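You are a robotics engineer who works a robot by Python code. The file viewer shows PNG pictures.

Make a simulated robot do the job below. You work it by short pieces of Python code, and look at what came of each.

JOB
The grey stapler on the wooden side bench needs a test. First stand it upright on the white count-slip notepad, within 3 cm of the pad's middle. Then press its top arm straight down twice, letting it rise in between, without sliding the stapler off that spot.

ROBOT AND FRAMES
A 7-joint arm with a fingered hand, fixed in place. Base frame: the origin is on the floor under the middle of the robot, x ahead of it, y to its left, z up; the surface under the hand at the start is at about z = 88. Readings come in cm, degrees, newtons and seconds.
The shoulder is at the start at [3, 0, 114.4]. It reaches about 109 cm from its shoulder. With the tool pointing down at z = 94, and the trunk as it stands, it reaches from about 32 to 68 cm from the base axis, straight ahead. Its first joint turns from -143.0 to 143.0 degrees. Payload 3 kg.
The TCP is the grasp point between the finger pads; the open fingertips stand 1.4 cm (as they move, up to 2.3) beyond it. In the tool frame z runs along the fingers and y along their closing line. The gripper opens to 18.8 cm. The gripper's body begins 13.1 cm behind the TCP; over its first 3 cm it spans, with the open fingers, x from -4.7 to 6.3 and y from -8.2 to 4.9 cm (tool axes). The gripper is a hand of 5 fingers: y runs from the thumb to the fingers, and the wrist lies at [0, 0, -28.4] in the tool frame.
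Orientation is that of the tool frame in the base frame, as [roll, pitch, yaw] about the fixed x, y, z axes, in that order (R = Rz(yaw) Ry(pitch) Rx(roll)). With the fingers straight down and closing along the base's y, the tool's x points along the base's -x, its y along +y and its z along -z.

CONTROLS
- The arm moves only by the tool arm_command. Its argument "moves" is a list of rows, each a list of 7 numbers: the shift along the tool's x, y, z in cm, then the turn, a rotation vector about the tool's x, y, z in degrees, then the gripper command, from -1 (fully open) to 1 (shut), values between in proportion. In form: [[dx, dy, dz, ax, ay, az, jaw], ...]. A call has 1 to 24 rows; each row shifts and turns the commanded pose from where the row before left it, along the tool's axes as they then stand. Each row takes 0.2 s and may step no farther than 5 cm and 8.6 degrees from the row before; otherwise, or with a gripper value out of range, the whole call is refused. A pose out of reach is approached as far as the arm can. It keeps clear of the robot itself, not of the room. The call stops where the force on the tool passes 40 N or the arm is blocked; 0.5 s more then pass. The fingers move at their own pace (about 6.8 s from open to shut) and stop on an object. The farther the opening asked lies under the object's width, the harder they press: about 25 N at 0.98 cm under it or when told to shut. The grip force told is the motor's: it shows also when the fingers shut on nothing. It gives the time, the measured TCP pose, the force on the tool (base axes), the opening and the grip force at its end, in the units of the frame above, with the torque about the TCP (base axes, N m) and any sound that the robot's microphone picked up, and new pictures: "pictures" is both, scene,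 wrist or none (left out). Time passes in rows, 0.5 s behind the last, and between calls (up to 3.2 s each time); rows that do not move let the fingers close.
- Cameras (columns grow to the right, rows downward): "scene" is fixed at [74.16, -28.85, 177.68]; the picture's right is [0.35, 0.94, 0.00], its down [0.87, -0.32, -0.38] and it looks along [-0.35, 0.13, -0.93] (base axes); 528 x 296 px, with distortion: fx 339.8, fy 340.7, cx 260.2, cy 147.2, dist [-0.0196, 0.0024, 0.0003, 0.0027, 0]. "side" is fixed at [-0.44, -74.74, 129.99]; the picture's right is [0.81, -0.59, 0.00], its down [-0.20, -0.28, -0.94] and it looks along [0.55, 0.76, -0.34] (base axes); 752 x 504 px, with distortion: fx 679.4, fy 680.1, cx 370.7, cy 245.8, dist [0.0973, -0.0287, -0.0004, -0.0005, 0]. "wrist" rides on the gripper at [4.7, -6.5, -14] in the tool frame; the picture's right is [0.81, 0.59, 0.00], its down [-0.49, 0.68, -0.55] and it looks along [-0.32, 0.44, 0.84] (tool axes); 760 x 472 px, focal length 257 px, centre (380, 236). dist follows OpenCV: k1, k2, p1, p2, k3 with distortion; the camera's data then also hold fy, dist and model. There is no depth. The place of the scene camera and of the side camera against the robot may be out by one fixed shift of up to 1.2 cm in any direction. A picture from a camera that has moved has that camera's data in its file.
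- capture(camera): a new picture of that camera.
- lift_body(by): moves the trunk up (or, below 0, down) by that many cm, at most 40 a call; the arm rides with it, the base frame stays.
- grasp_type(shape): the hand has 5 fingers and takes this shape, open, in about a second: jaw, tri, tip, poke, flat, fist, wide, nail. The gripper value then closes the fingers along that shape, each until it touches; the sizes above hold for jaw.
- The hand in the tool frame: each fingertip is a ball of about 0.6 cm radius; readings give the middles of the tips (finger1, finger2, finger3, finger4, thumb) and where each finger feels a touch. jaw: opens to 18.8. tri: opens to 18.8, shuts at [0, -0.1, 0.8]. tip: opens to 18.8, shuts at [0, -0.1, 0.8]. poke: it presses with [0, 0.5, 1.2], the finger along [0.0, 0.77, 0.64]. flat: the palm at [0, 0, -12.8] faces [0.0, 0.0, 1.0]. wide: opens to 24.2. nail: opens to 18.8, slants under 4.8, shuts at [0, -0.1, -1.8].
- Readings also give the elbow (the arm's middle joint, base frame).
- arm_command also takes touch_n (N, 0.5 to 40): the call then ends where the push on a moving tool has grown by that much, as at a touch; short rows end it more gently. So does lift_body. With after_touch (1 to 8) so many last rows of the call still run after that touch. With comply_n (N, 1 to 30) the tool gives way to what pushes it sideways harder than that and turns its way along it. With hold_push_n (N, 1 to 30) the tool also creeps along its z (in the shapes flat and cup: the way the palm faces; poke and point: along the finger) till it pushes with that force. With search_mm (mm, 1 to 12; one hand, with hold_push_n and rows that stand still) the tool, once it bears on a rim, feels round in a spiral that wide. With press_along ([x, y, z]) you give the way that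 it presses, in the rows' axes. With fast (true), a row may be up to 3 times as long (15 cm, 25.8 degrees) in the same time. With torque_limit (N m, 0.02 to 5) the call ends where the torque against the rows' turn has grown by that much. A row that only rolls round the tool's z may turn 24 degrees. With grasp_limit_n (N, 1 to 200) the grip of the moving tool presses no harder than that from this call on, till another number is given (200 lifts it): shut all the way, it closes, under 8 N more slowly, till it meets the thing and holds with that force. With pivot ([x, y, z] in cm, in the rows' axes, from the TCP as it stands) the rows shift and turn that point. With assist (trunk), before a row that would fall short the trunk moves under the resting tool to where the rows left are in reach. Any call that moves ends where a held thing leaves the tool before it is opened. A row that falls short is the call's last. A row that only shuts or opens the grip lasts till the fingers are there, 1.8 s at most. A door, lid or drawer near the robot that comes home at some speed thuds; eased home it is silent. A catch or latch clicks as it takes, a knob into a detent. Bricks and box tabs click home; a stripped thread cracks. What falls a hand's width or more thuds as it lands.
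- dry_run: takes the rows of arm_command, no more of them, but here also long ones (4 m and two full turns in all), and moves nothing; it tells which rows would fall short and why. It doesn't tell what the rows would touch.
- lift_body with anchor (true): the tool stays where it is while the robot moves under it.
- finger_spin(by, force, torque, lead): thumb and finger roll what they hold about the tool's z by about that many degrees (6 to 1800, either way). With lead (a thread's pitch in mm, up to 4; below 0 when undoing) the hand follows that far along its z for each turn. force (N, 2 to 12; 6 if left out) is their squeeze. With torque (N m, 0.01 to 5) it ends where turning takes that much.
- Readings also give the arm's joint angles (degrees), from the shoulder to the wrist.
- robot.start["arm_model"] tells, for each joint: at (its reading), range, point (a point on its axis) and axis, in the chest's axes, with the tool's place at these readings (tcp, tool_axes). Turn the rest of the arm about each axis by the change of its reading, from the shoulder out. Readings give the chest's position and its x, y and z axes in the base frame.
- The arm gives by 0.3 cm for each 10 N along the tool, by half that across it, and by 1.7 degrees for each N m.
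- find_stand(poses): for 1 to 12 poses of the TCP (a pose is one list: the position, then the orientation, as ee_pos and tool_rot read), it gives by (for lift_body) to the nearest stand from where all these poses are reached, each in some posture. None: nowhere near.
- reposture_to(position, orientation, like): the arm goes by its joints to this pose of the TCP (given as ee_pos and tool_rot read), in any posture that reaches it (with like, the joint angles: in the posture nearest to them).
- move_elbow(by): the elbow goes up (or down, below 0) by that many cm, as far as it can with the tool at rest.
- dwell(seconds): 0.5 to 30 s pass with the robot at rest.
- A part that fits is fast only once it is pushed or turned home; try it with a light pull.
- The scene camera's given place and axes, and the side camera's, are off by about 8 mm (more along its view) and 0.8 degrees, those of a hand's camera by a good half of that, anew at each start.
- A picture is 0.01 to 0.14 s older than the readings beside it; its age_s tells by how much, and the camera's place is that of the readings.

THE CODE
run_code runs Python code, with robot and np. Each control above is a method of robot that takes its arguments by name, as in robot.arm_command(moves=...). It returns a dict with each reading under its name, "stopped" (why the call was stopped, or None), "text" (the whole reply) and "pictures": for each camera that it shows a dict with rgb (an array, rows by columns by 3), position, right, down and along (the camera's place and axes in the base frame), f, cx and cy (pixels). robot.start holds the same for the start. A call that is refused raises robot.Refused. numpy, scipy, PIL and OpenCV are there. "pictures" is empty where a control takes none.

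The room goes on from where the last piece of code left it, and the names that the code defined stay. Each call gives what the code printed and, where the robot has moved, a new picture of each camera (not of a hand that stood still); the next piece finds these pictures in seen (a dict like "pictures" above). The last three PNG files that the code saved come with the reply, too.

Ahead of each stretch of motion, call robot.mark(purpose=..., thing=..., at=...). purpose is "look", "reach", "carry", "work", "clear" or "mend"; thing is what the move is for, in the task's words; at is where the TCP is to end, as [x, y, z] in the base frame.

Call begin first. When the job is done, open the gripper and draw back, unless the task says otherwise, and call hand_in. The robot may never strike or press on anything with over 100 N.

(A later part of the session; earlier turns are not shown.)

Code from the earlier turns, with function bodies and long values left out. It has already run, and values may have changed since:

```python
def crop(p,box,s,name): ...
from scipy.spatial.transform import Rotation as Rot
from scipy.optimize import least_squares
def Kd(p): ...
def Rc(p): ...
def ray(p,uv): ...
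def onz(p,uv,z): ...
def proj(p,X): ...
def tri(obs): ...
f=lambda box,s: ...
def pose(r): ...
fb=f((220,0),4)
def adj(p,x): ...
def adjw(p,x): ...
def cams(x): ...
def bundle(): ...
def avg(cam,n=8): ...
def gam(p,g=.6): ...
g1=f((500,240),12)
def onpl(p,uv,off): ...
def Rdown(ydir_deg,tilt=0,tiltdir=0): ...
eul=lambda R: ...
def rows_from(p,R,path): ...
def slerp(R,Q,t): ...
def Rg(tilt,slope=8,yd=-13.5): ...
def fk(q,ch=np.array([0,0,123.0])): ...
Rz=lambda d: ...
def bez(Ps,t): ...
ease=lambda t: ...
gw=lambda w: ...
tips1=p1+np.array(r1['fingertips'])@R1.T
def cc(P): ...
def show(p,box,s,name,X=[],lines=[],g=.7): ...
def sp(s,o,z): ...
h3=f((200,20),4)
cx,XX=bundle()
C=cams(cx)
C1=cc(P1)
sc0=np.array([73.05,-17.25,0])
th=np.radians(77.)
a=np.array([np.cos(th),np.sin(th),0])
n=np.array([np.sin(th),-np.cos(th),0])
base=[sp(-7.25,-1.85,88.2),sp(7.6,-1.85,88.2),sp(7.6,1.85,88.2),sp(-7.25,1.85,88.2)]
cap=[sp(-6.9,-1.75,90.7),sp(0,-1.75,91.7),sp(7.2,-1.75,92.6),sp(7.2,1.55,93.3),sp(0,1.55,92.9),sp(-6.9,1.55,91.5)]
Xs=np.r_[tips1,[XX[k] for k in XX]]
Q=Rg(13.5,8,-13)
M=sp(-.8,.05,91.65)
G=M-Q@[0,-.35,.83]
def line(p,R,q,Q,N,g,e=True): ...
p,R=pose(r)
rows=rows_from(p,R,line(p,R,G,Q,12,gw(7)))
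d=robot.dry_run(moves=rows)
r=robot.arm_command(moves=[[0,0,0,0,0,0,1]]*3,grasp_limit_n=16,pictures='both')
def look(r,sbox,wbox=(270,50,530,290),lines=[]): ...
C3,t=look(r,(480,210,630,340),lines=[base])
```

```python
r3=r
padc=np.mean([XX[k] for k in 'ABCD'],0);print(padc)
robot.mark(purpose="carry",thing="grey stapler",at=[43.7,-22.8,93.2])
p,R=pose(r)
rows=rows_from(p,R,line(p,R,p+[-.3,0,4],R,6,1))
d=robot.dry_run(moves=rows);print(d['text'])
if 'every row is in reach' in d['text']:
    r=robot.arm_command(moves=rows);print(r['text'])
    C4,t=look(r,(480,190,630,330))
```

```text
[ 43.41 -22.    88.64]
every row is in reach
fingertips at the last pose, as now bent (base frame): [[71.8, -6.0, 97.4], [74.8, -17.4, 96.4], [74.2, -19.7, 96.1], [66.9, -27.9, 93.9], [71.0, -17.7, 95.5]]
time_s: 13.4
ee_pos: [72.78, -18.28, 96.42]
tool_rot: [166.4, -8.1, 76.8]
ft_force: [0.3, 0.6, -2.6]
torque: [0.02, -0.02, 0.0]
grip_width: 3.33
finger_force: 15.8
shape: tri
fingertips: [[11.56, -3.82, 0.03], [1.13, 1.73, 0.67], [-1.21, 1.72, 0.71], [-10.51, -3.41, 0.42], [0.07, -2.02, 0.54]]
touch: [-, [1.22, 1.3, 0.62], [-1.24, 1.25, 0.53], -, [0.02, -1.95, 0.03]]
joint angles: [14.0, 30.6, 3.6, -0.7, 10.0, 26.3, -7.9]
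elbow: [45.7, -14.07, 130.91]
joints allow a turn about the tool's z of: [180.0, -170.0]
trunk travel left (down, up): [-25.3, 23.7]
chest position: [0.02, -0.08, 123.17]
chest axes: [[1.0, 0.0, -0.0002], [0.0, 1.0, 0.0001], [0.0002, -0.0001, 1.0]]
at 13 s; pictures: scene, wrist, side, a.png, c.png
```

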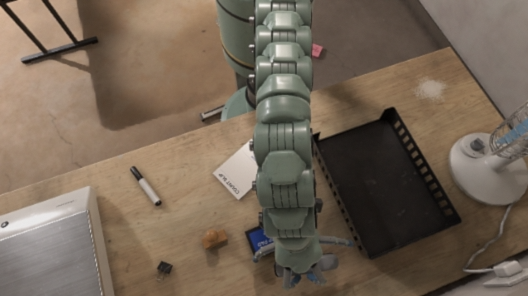

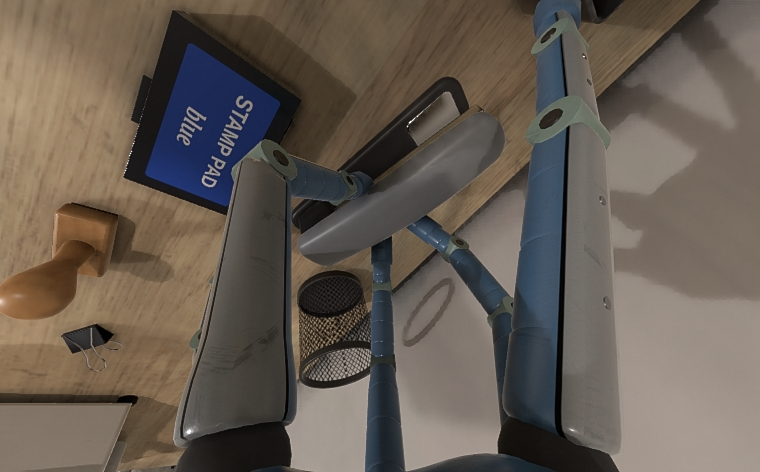

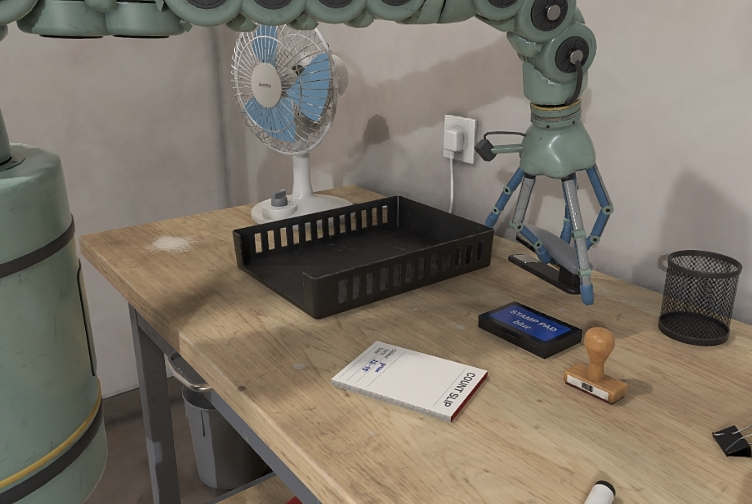

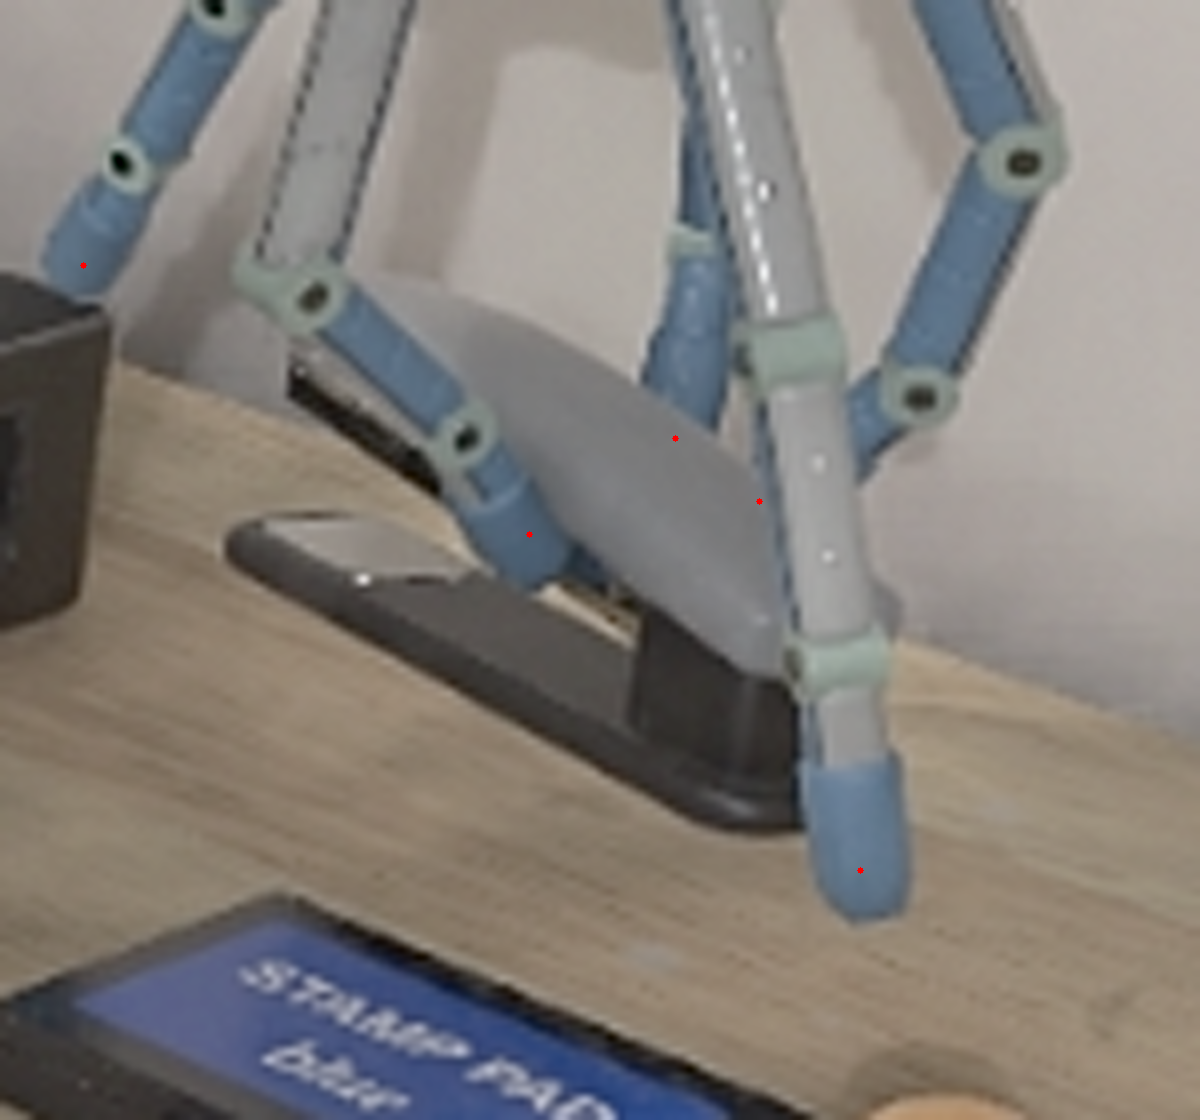

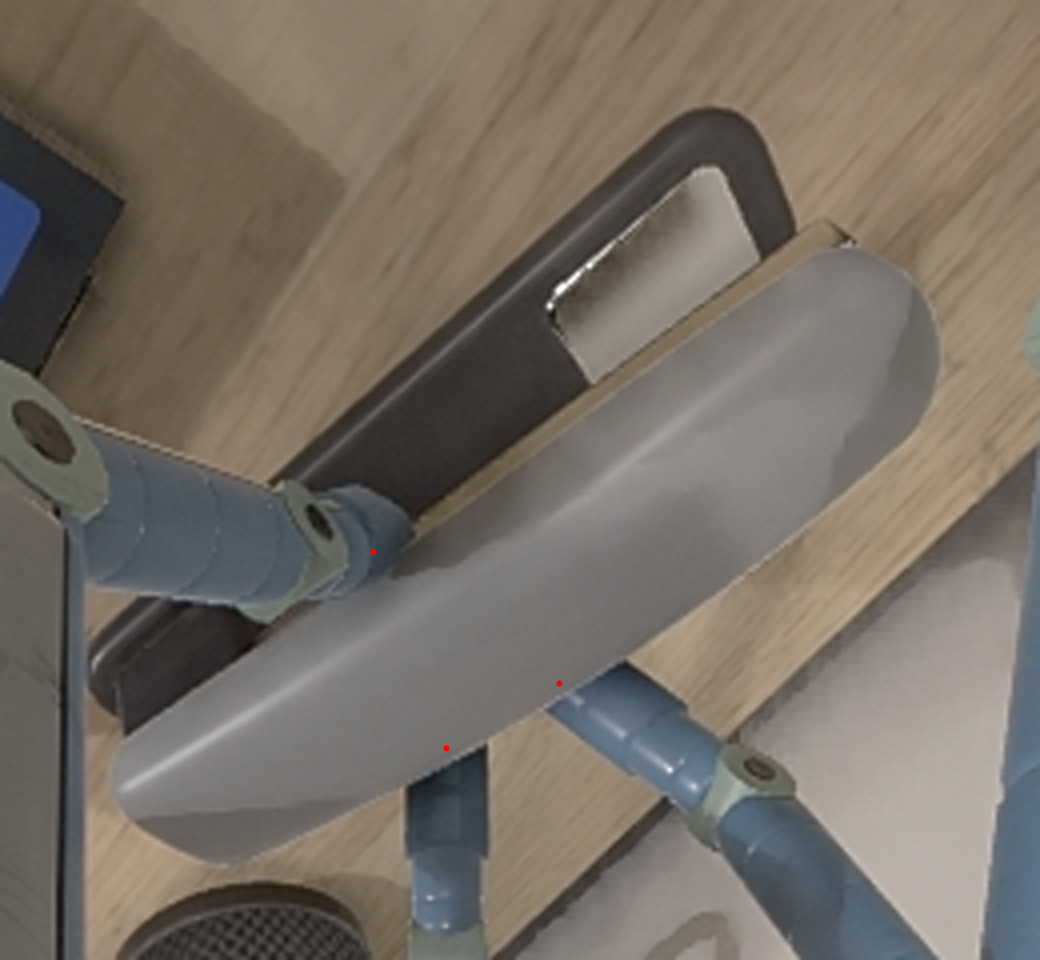

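```python
r4=r
k1=f((480,190),8);k3=f((270,50),4)
B0=np.c_[a,-n,[0,0,1]]   # stapler frame: x front, y toward the robot, z up
O0=np.array([73.15,-17.25,87.87])
loc=lambda X:B0.T@(np.array(X)-O0)
an1=loc(XX['an1']);an2=loc(XX['an2']);an3=loc(onz(C['side'],g1(484,553),88.62));an4=loc(onz(C['side'],g1(335,460),88.62))
print(an1,an2,an3,an4)
def pl(p,uv,off):
    o,v=ray(p,uv); return loc(o+v*(off-(o-O0)@n)/(v@n))
mg=pl(C['side'],g1(195,295),-1.15);bk1=pl(C['side'],g1(710,650),-1.5);bk2=pl(C['side'],g1(700,815),-1.5)
print(mg,bk1,bk2)
crop(gam(C4['side']),(495,215,595,305),12,'a.png')
obs=[('side',an1,k1(363,581)),('side',an2,k1(261,523)),('side',an3,k1(467,577)),('side',an4,k1(364,516)),('side',mg,k1(288,395)),('side',bk1,k1(643,603)),('side',bk2,k1(627,718)),
('wrist',an1,k3(544,305)),('wrist',an2,k3(712,157))]
def fit(Cn,obs,O,B):
    def res(x):
        Bx=B@Rot.from_rotvec(np.radians(x[3:])).as_matrix()
        return np.concatenate([proj(Cn[k],O+x[:3]+Bx@X)[0]-uv for k,X,uv in obs])
    s=least_squares(res,np.zeros(6));print(s.x,s.fun);return O+s.x[:3],B@Rot.from_rotvec(np.radians(s.x[3:])).as_matrix()
O4,B4=fit(C4,obs,O0+[-.3,0,4],B0)
for roll in (6,8,10,12,14):
    Bx=B0@Rot.from_euler('x',roll,degrees=True).as_matrix()
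    print(roll,np.diff(proj(C4['side'],[O4+Bx@an1,O4+Bx@an3]),axis=0)*8,np.diff(proj(C4['side'],[O4+Bx@an2,O4+Bx@mg]),axis=0)*8)
```

```text
[3.69 1.38 0.75] [7.02 1.31 0.71] [ 3.75 -1.13  0.75] [ 6.95 -1.19  0.75]
[6.93 1.15 3.41] [-3.74  1.5   3.01] [-3.84  1.5   0.98]
[-0.46  0.02  0.2   6.1   0.41  1.02] [-0.34  0.29 -0.8   0.4   0.45 -0.3   0.41  0.34 -0.1  -0.64  0.24 -0.03
  0.13 -0.01 -0.23 -0.31  0.25  0.28]
6 [[111.87  -8.11]] [[  33.18 -135.83]]
8 [[110.99  -3.59]] [[  37.37 -135.67]]
10 [[109.97   0.93]] [[  41.51 -135.33]]
12 [[108.82   5.45]] [[  45.6  -134.83]]
14 [[107.53   9.96]] [[  49.63 -134.15]]
at 13 s; pictures: a.png
```

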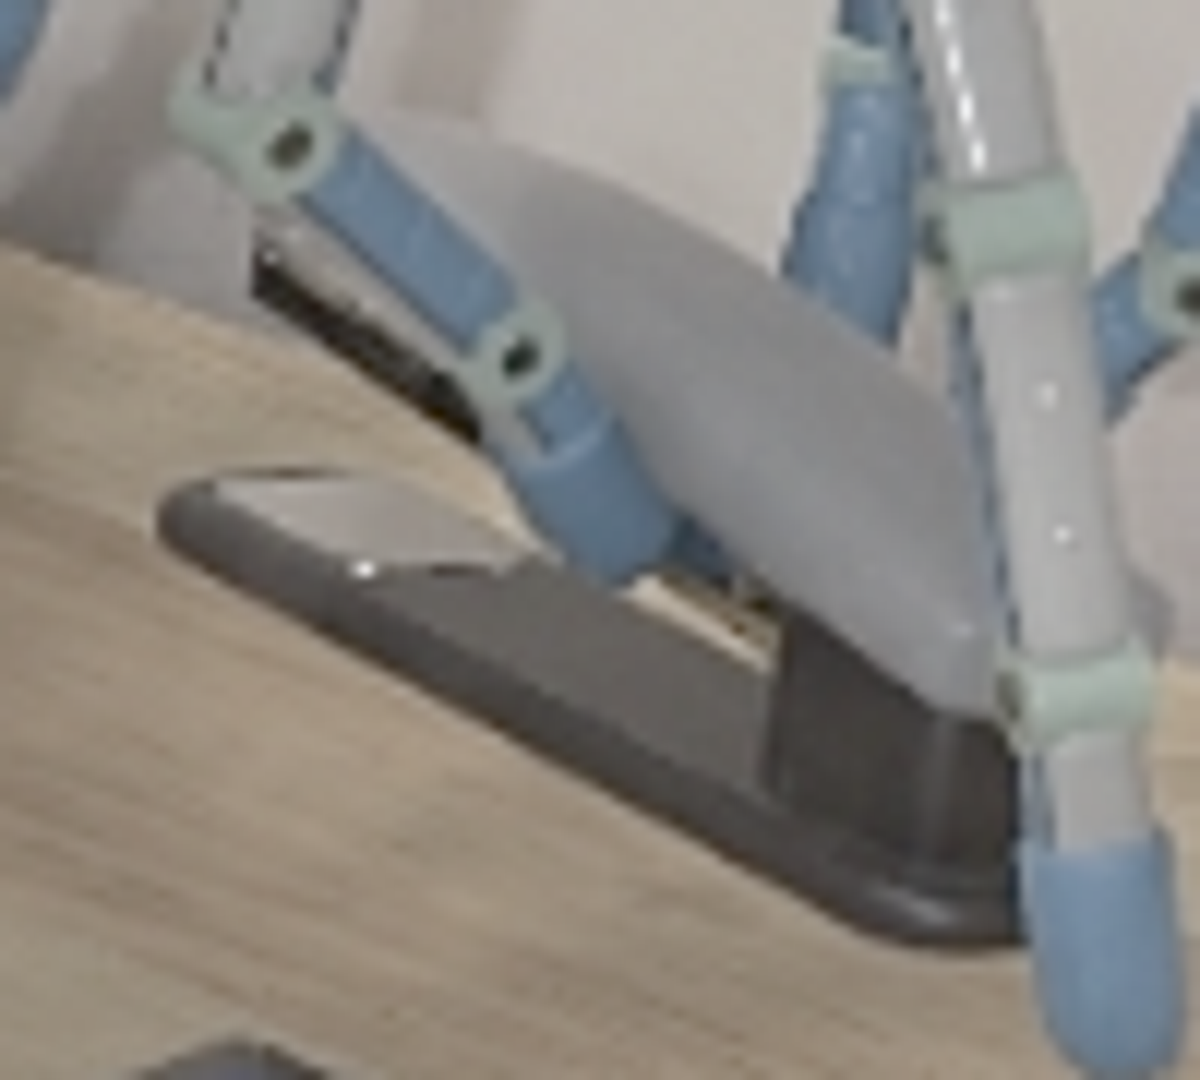

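```python
p,R=pose(r4)
B4c=B4@Rot.from_euler('x',.9,degrees=True).as_matrix()
Ot=R.T@(O4-p);Bt=R.T@B4c
dd=(XX['D']-XX['A']+XX['C']-XX['B']);ang=np.degrees(np.arctan2(dd[1],dd[0]));print(ang)
Bf=Rz(ang);Rf=Bf@Bt.T;pf=padc-Rf@Ot;print(pf,eul(Rf))
N=20;hov=pf+[0,0,1.5]
path=[]
for i in range(1,N+1):
    t=.75*ease(i/N)+.25*i/N
    path.append((bez([p,p+[-7,0,3],hov+[1,0,6],hov],t),slerp(R,Rf,ease(min(1,i/(N-2)))),1))
for q,Qq,g in path[::2]: print(q+Qq@Ot,q+Qq@r4['fingertips'][3],q+Qq@r4['fingertips'][0])
rows=rows_from(p,R,path)
d=robot.dry_run(moves=rows_from(p,R,path+[(pf-[0,0,.5],Rf,1)]));print(d['text'])
if 'every row is in reach' in d['text']:
    robot.mark(purpose="carry",thing="grey stapler",at=list(map(float,pf)))
    r=robot.arm_command(moves=rows);print(r['text'])
    C5,t=look(r,(310,270,510,430),wbox=(240,20,540,320))
```

```text
114.03811357771086
[ 43.87 -22.86  93.02] [159.3312889600608, -8.537854624813992, 113.84234097481007]
[ 72.   -17.23  92.23] [ 66.98 -27.54  93.89] [71.36 -6.17 97.29]
[ 70.37 -17.33  92.77] [ 65.76 -27.84  94.39] [69.23 -6.31 97.84]
[ 67.44 -17.65  93.47] [ 63.58 -28.47  95.  ] [65.45 -6.76 98.54]
[ 63.25 -18.27  94.1 ] [ 60.38 -29.4   95.54] [60.17 -7.63 99.16]
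[ 58.23 -19.14  94.46] [ 56.49 -30.52  95.81] [53.97 -8.89 99.47]
[ 53.11 -20.11  94.37] [ 52.52 -31.61  95.66] [ 47.73 -10.37  99.32]
[ 48.74 -20.98  93.76] [ 49.19 -32.49  95.02] [ 42.38 -11.8   98.63]
[ 45.68 -21.59  92.72] [ 46.94 -33.04  93.97] [ 38.62 -12.91  97.51]
[ 44.05 -21.91  91.49] [ 45.77 -33.3   92.73] [ 36.6  -13.53  96.24]
[ 43.48 -22.    90.45] [ 45.26 -33.38  91.7 ] [ 35.98 -13.66  95.19]
every row is in reach
fingertips at the last pose, as now bent (base frame): [[35.8, -13.6, 93.1], [45.0, -21.0, 92.8], [45.9, -23.1, 92.5], [45.1, -33.3, 89.5], [42.2, -23.3, 91.5]]
time_s: 17.8
ee_pos: [43.81, -22.95, 94.72]
tool_rot: [159.6, -8.6, 113.5]
ft_force: [-0.1, 0.4, -1.9]
torque: [0.0, 0.03, 0.0]
grip_width: 3.21
finger_force: 16.1
shape: tri
fingertips: [[11.56, -3.82, 0.03], [1.15, 1.59, 0.6], [-1.21, 1.72, 0.71], [-10.26, -3.35, 0.47], [-0.02, -1.91, 0.65]]
touch: [-, [1.22, 1.26, 0.56], [-1.19, 1.28, 0.55], -, [-0.02, -1.9, 0.06]]
joint angles: [30.5, 16.5, 18.6, 23.8, -3.3, 11.7, -78.5]
elbow: [25.03, -27.33, 141.25]
joints allow a turn about the tool's z of: [280.0, -100.0]
trunk travel left (down, up): [-25.3, 23.7]
chest position: [0.02, -0.08, 123.17]
chest axes: [[1.0, 0.0, -0.0002], [0.0, 1.0, 0.0001], [0.0002, -0.0001, 1.0]]
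at 18 s; pictures: scene, wrist, side, a.png, c.png
```

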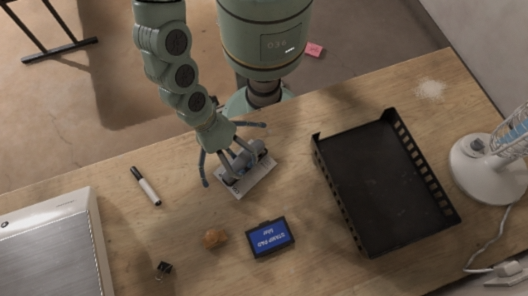

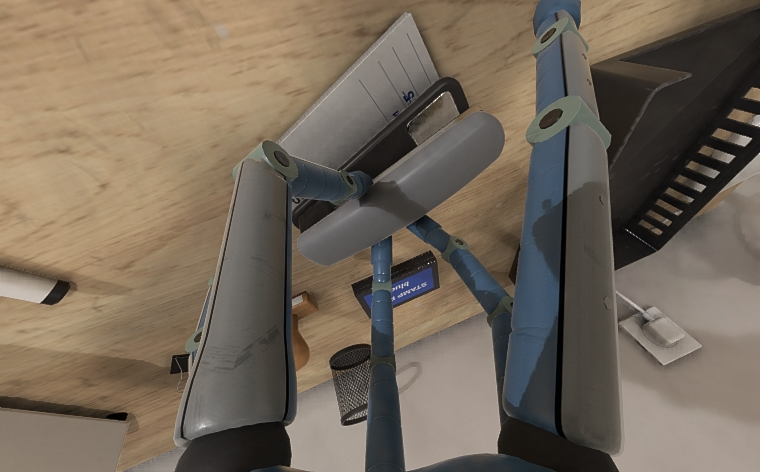

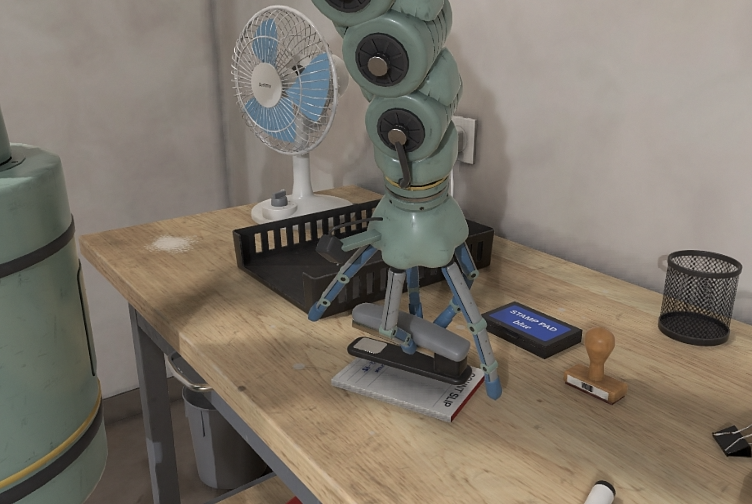

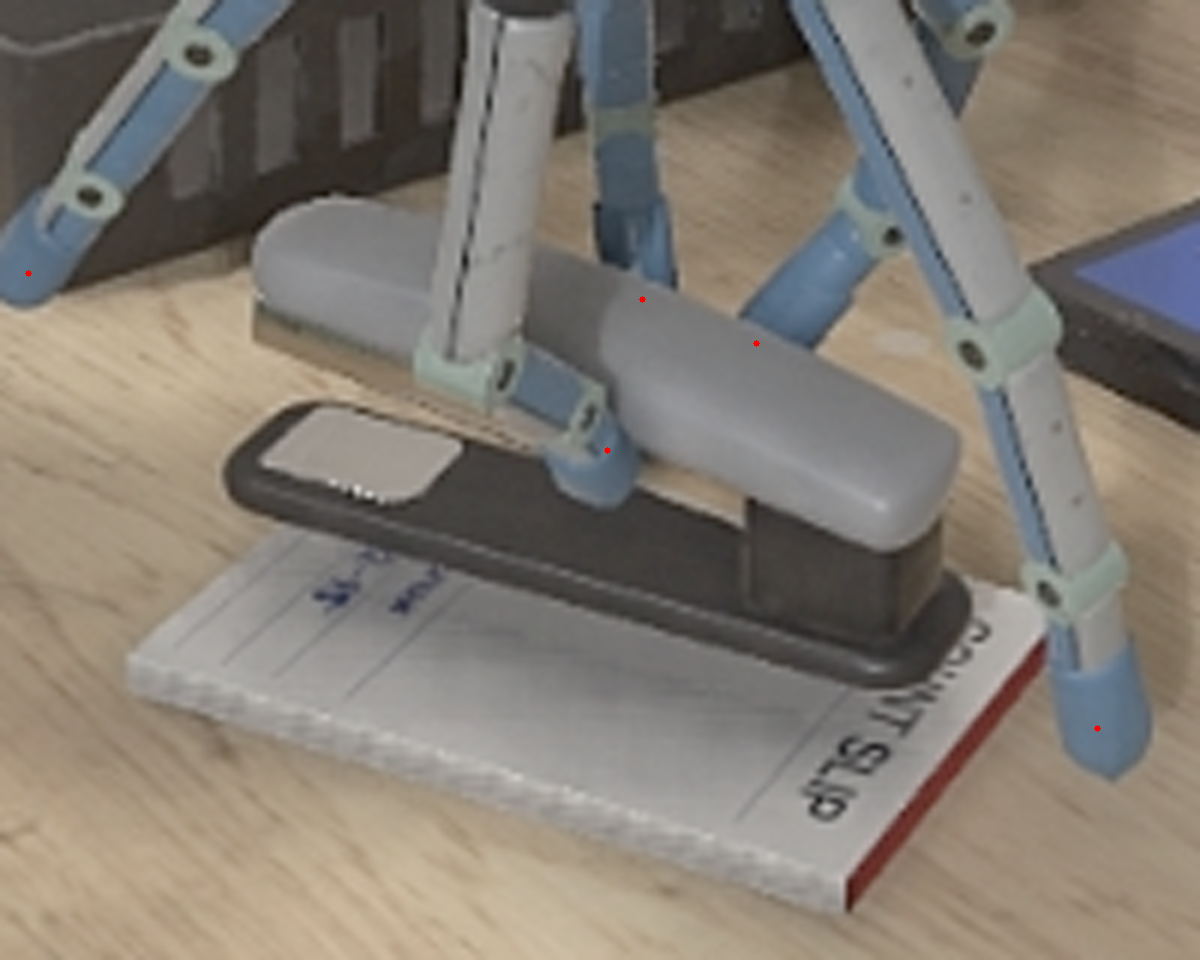

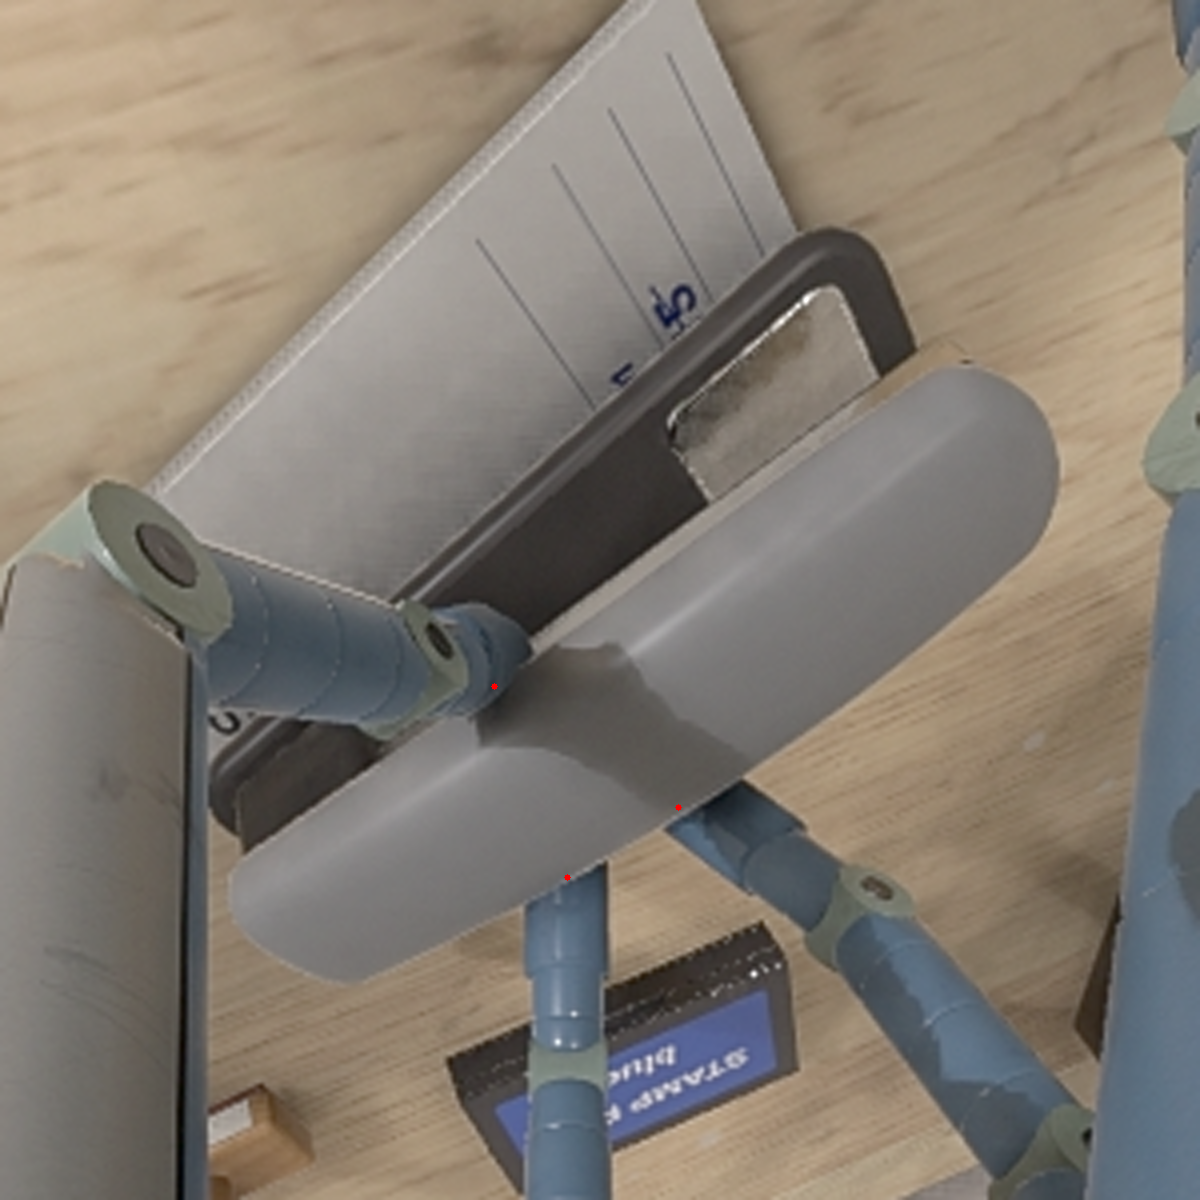

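```python
r5=r
p,R=pose(r)
dn=R.T@[0,0,-1.]
rows=[list(map(float,np.r_[dn*s,0,0,0,1])) for s in [.35,.4,.3,.2,.15,.15,.15,.15,.15,.15,.15]]
r=robot.arm_command(moves=rows,touch_n=3);print(r['text'])
C6,t=look(r,(310,280,510,440),wbox=(240,0,540,300))
show(C6['scene'],(185,110,295,215),10,'b.png',[padc])
```

```text
time_s: 20.0
ee_pos: [43.88, -22.91, 93.17]
tool_rot: [159.6, -8.6, 113.5]
ft_force: [0.6, -0.6, -1.0]
torque: [0.03, 0.02, 0.0]
grip_width: 3.2
finger_force: 15.7
shape: tri
fingertips: [[11.56, -3.82, 0.03], [1.18, 1.68, 0.7], [-1.21, 1.72, 0.71], [-10.26, -3.35, 0.47], [-0.02, -1.91, 0.65]]
touch: [-, [1.18, 1.28, 0.6], [-1.22, 1.29, 0.57], -, [0.01, -1.94, 0.08]]
joint angles: [29.5, 17.2, 19.4, 23.6, -3.4, 11.3, -79.6]
elbow: [25.14, -27.83, 139.95]
joints allow a turn about the tool's z of: [280.0, -100.0]
trunk travel left (down, up): [-25.6, 23.4]
chest position: [0.01, -0.08, 123.17]
chest axes: [[1.0, 0.0, -0.0001], [0.0, 1.0, 0.0001], [0.0001, -0.0001, 1.0]]
stopped in row 8: the force on the tool changed by as much as was asked; the commanded pose now lies on the row's line, as far along as the tool got
at 20 s; pictures: scene, wrist, side, a.png, c.png, b.png
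```

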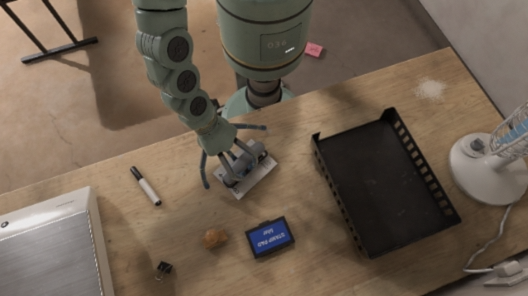

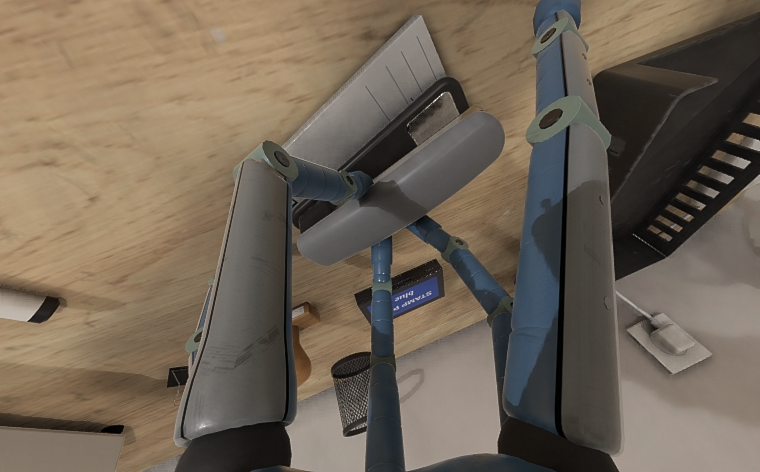

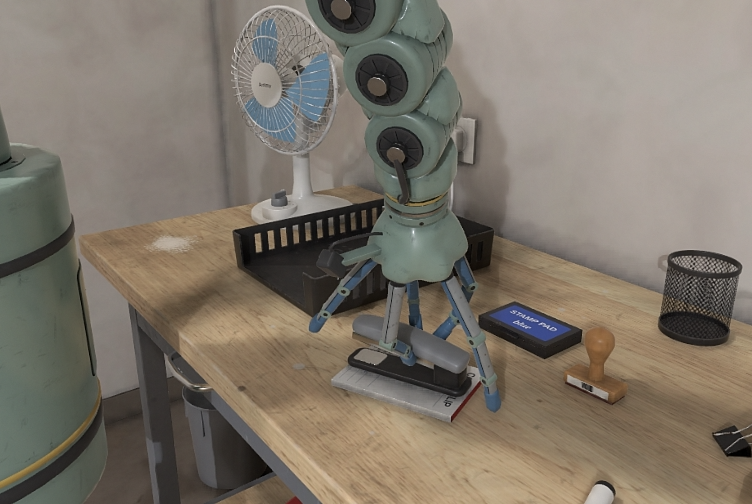

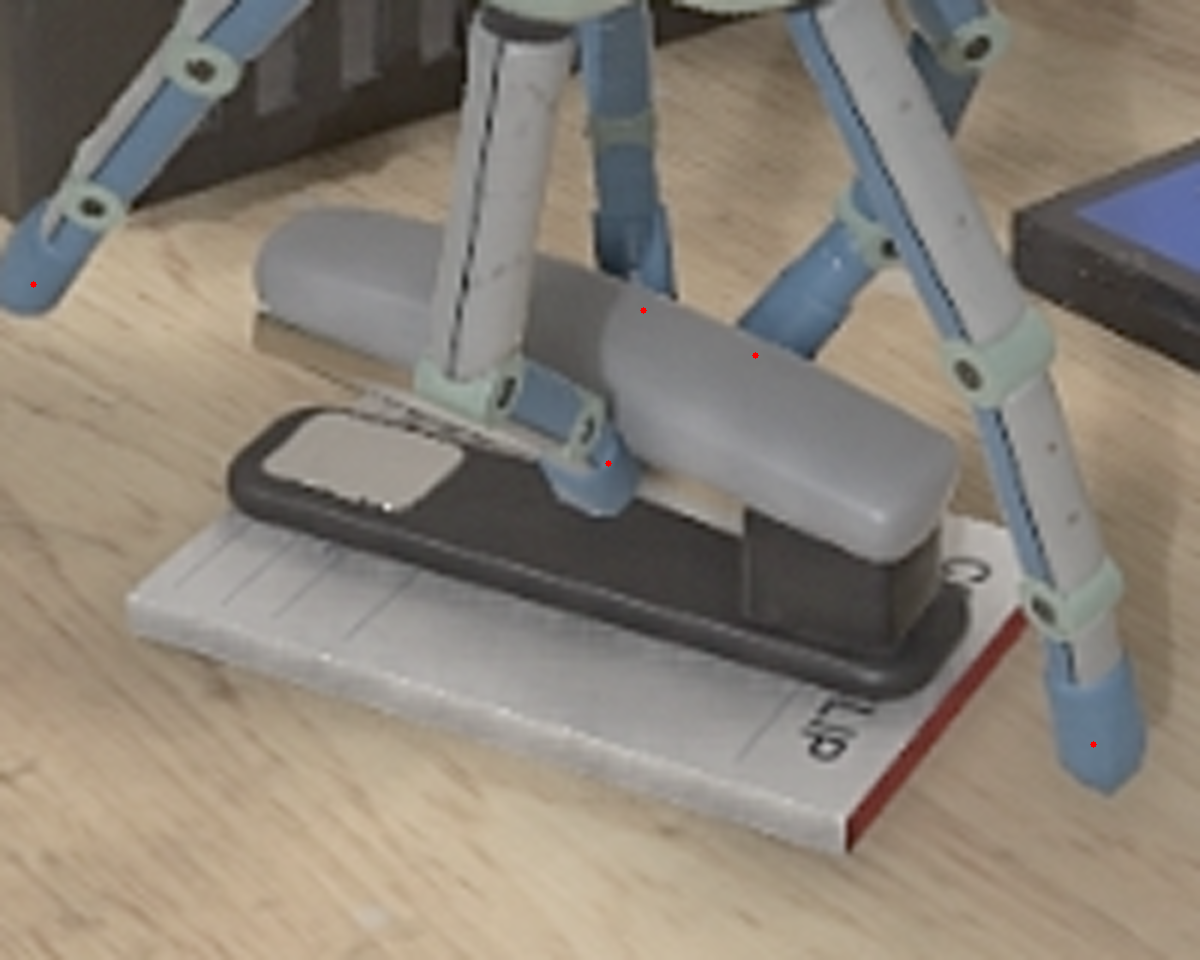

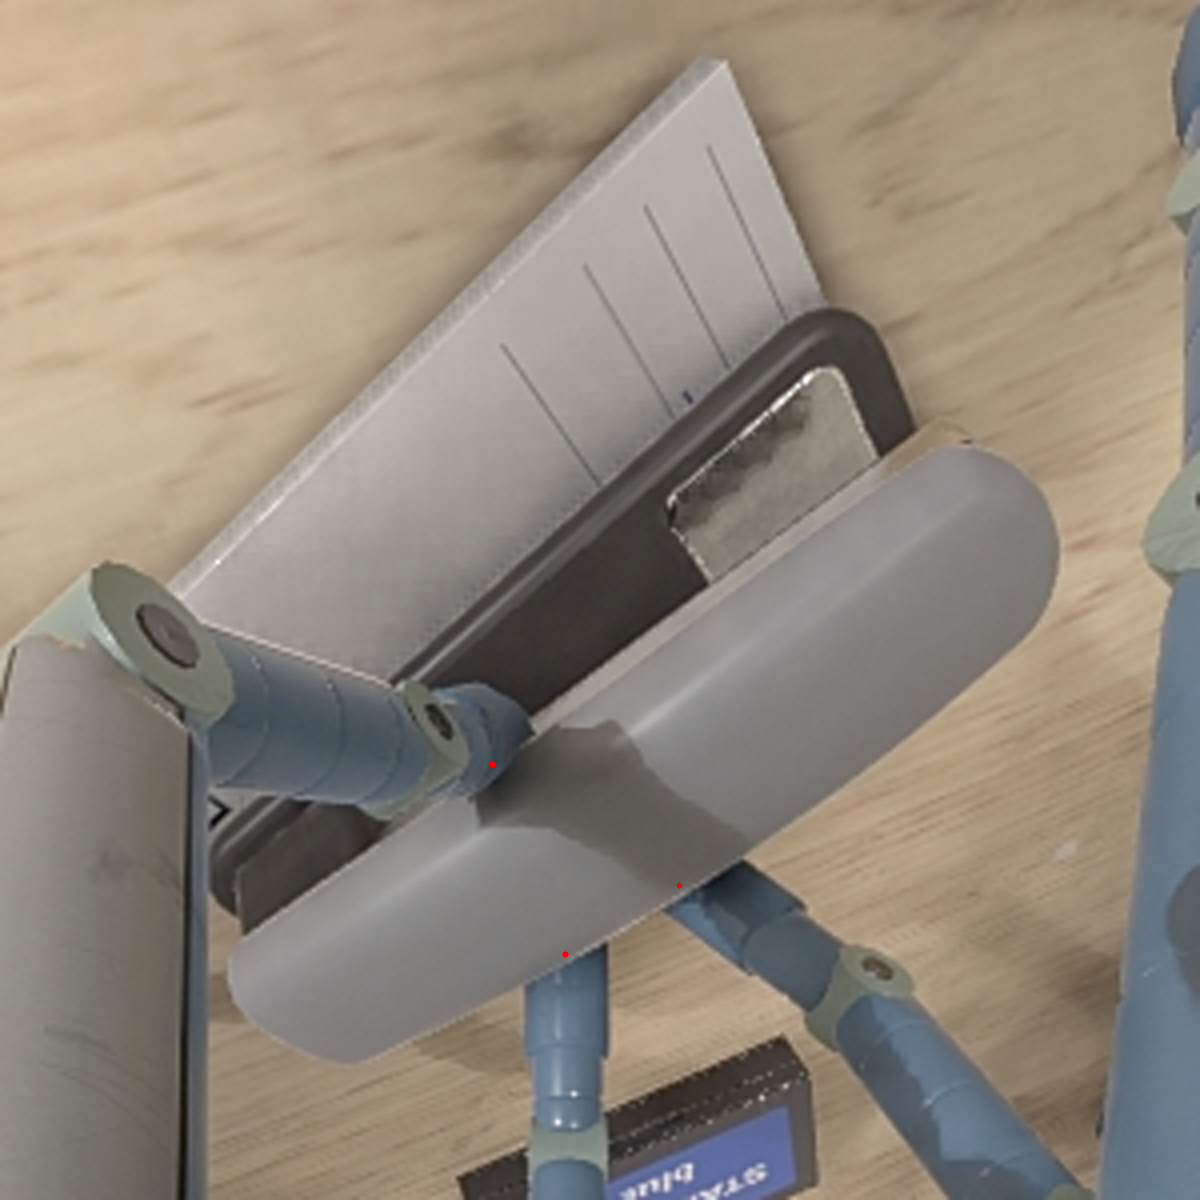

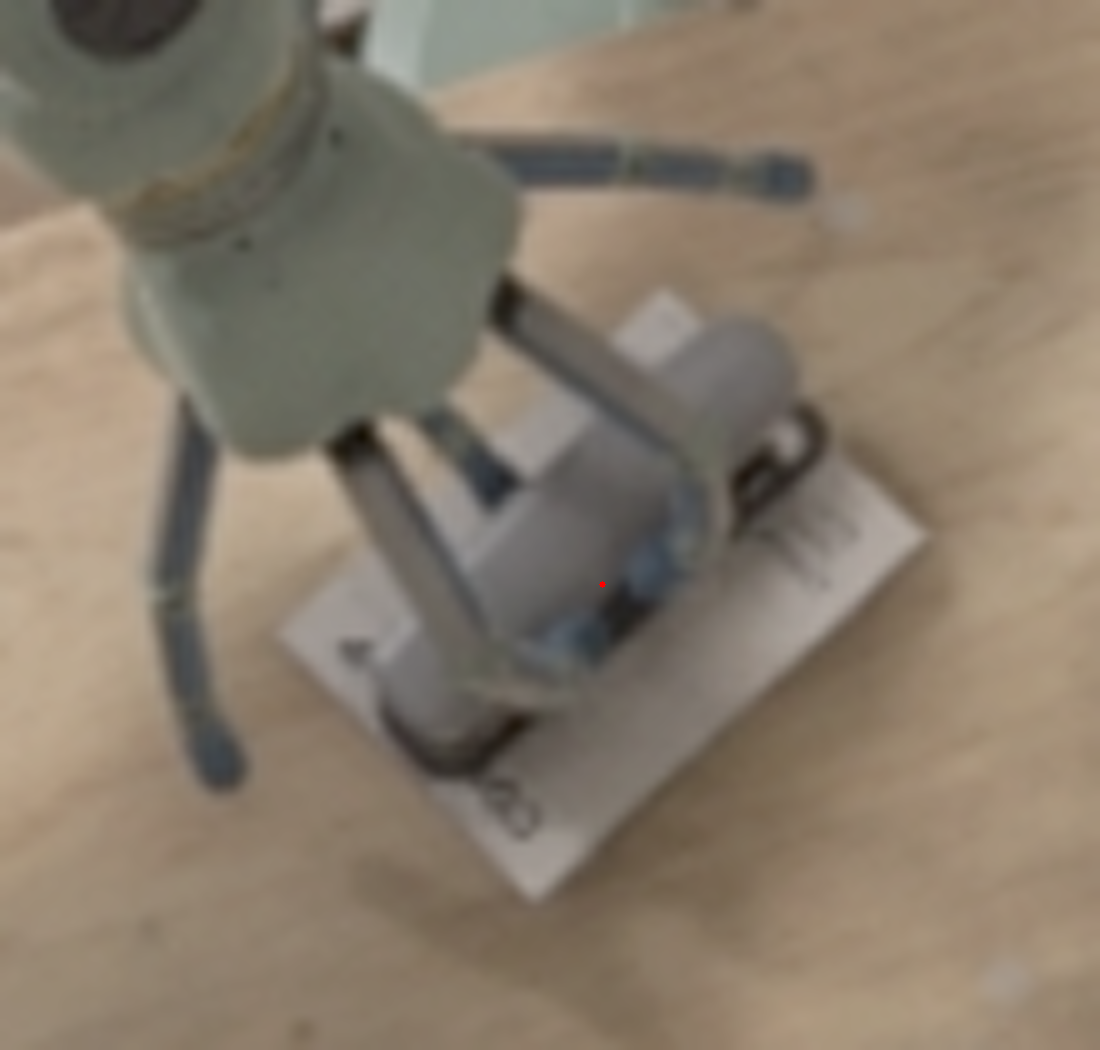

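```python
r6=r
p,R=pose(r)
Os=p+R@Ot; Os[2]=padc[2]; print(Os)
af=Bf[:,0]; nf=-Bf[:,1]
Rp=Rdown(ang-90-12)
print('spare fingers (along, across)',[( (Rp@v)@af,(Rp@v)@nf) for v in np.array(r['fingertips'])[[0,3]]])
H=Os+4.6*af; H[2]=97.4
up=p+[0,0,4.2]
Rm=slerp(R,Rp,.35)
path=[(p,R,gw(6.8))]
path+=[(p+(up-p)*t,slerp(R,Rm,t*t),gw(6.8)) for t in (.1,.3,.55,.8)]
N=9
path+=[(bez([p+(up-p)*.8,up+[0,0,1.5],H+[0,0,1.2],H],i/N),slerp(slerp(R,Rm,.64),Rp,np.sin(np.pi/2*i/N)),gw(6.8) if i<2 else 1) for i in range(1,N+1)]
path+=[(H,Rp,1)]
rows=rows_from(p,R,path)
d=robot.dry_run(moves=rows_from(p,R,path+[(H-[0,0,5.5],Rp,1)]));print(d['text'])
if 'every row is in reach' in d['text']:
    robot.mark(purpose="clear",thing="grey stapler",at=list(map(float,p)))
    r=robot.arm_command(moves=[[0,0,0,0,0,0,gw(6.8)]]);print(r['text'])
    if r['grip_width']>6:
        robot.mark(purpose="reach",thing="stapler's top arm",at=list(map(float,H)))
        r=robot.arm_command(moves=rows[1:-1]+[[0,0,0,0,0,0,1]]);print(r['text'])
    C7,t=look(r,(310,270,510,430),wbox=(220,40,520,340))
    show(C7['scene'],(185,110,295,215),10,'b.png',[padc])
```

```text
[ 43.4  -22.05  88.64]
spare fingers (along, across) [(np.float64(12.101608923406634), np.float64(-1.3330646889498385)), (np.float64(-9.339290219289351), np.float64(-5.409968410248461))]
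every row is in reach
fingertips at the last pose, as now bent (base frame): [[35.2, -7.2, 91.9], [42.8, -16.2, 91.2], [43.3, -18.6, 91.2], [40.4, -28.5, 91.4], [39.5, -18.2, 91.2]]
time_s: 21.7
ee_pos: [43.88, -22.9, 93.18]
tool_rot: [159.6, -8.6, 113.5]
ft_force: [0.0, -0.2, -0.7]
mean force: [0.27, 0.02, -0.3]
torque: [-0.01, -0.01, 0.02]
grip_width: 6.9
finger_force: 0.1
shape: tri
fingertips: [[13.54, -4.44, -1.55], [2.43, 3.29, 0.72], [-2.36, 3.31, 0.69], [-13.76, -4.55, -1.79], [0.06, -4.0, 0.68]]
joint angles: [29.5, 17.2, 19.4, 23.6, -3.4, 11.3, -79.6]
elbow: [25.14, -27.83, 139.95]
joints allow a turn about the tool's z of: [280.0, -100.0]
trunk travel left (down, up): [-25.6, 23.4]
chest position: [-0.0, -0.07, 123.17]
chest axes: [[1.0, 0.0, 0.0], [0.0, 1.0, 0.0], [0.0, 0.0, 1.0]]
time_s: 25.1
ee_pos: [41.49, -17.91, 97.43]
tool_rot: [-179.9, 0.1, 102.3]
ft_force: [0.5, -0.7, 0.2]
torque: [-0.01, 0.0, -0.01]
grip_width: 0.99
finger_force: 0.1
shape: tri
fingertips: [[13.62, -4.45, -1.63], [1.03, 1.24, 0.66], [-0.37, 0.45, 0.79], [-13.81, -4.47, -1.93], [0.0, -1.01, 0.74]]
joint angles: [26.7, 13.4, -2.9, 26.8, 8.1, 10.9, -42.1]
elbow: [33.03, -12.99, 147.03]
joints allow a turn about the tool's z of: [240.0, -160.0]
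trunk travel left (down, up): [-25.6, 23.4]
chest position: [-0.0, -0.07, 123.17]
chest axes: [[1.0, 0.0, 0.0], [0.0, 1.0, 0.0], [0.0, 0.0, 1.0]]
at 25 s; pictures: scene, wrist, side, a.png, c.png, b.png
```

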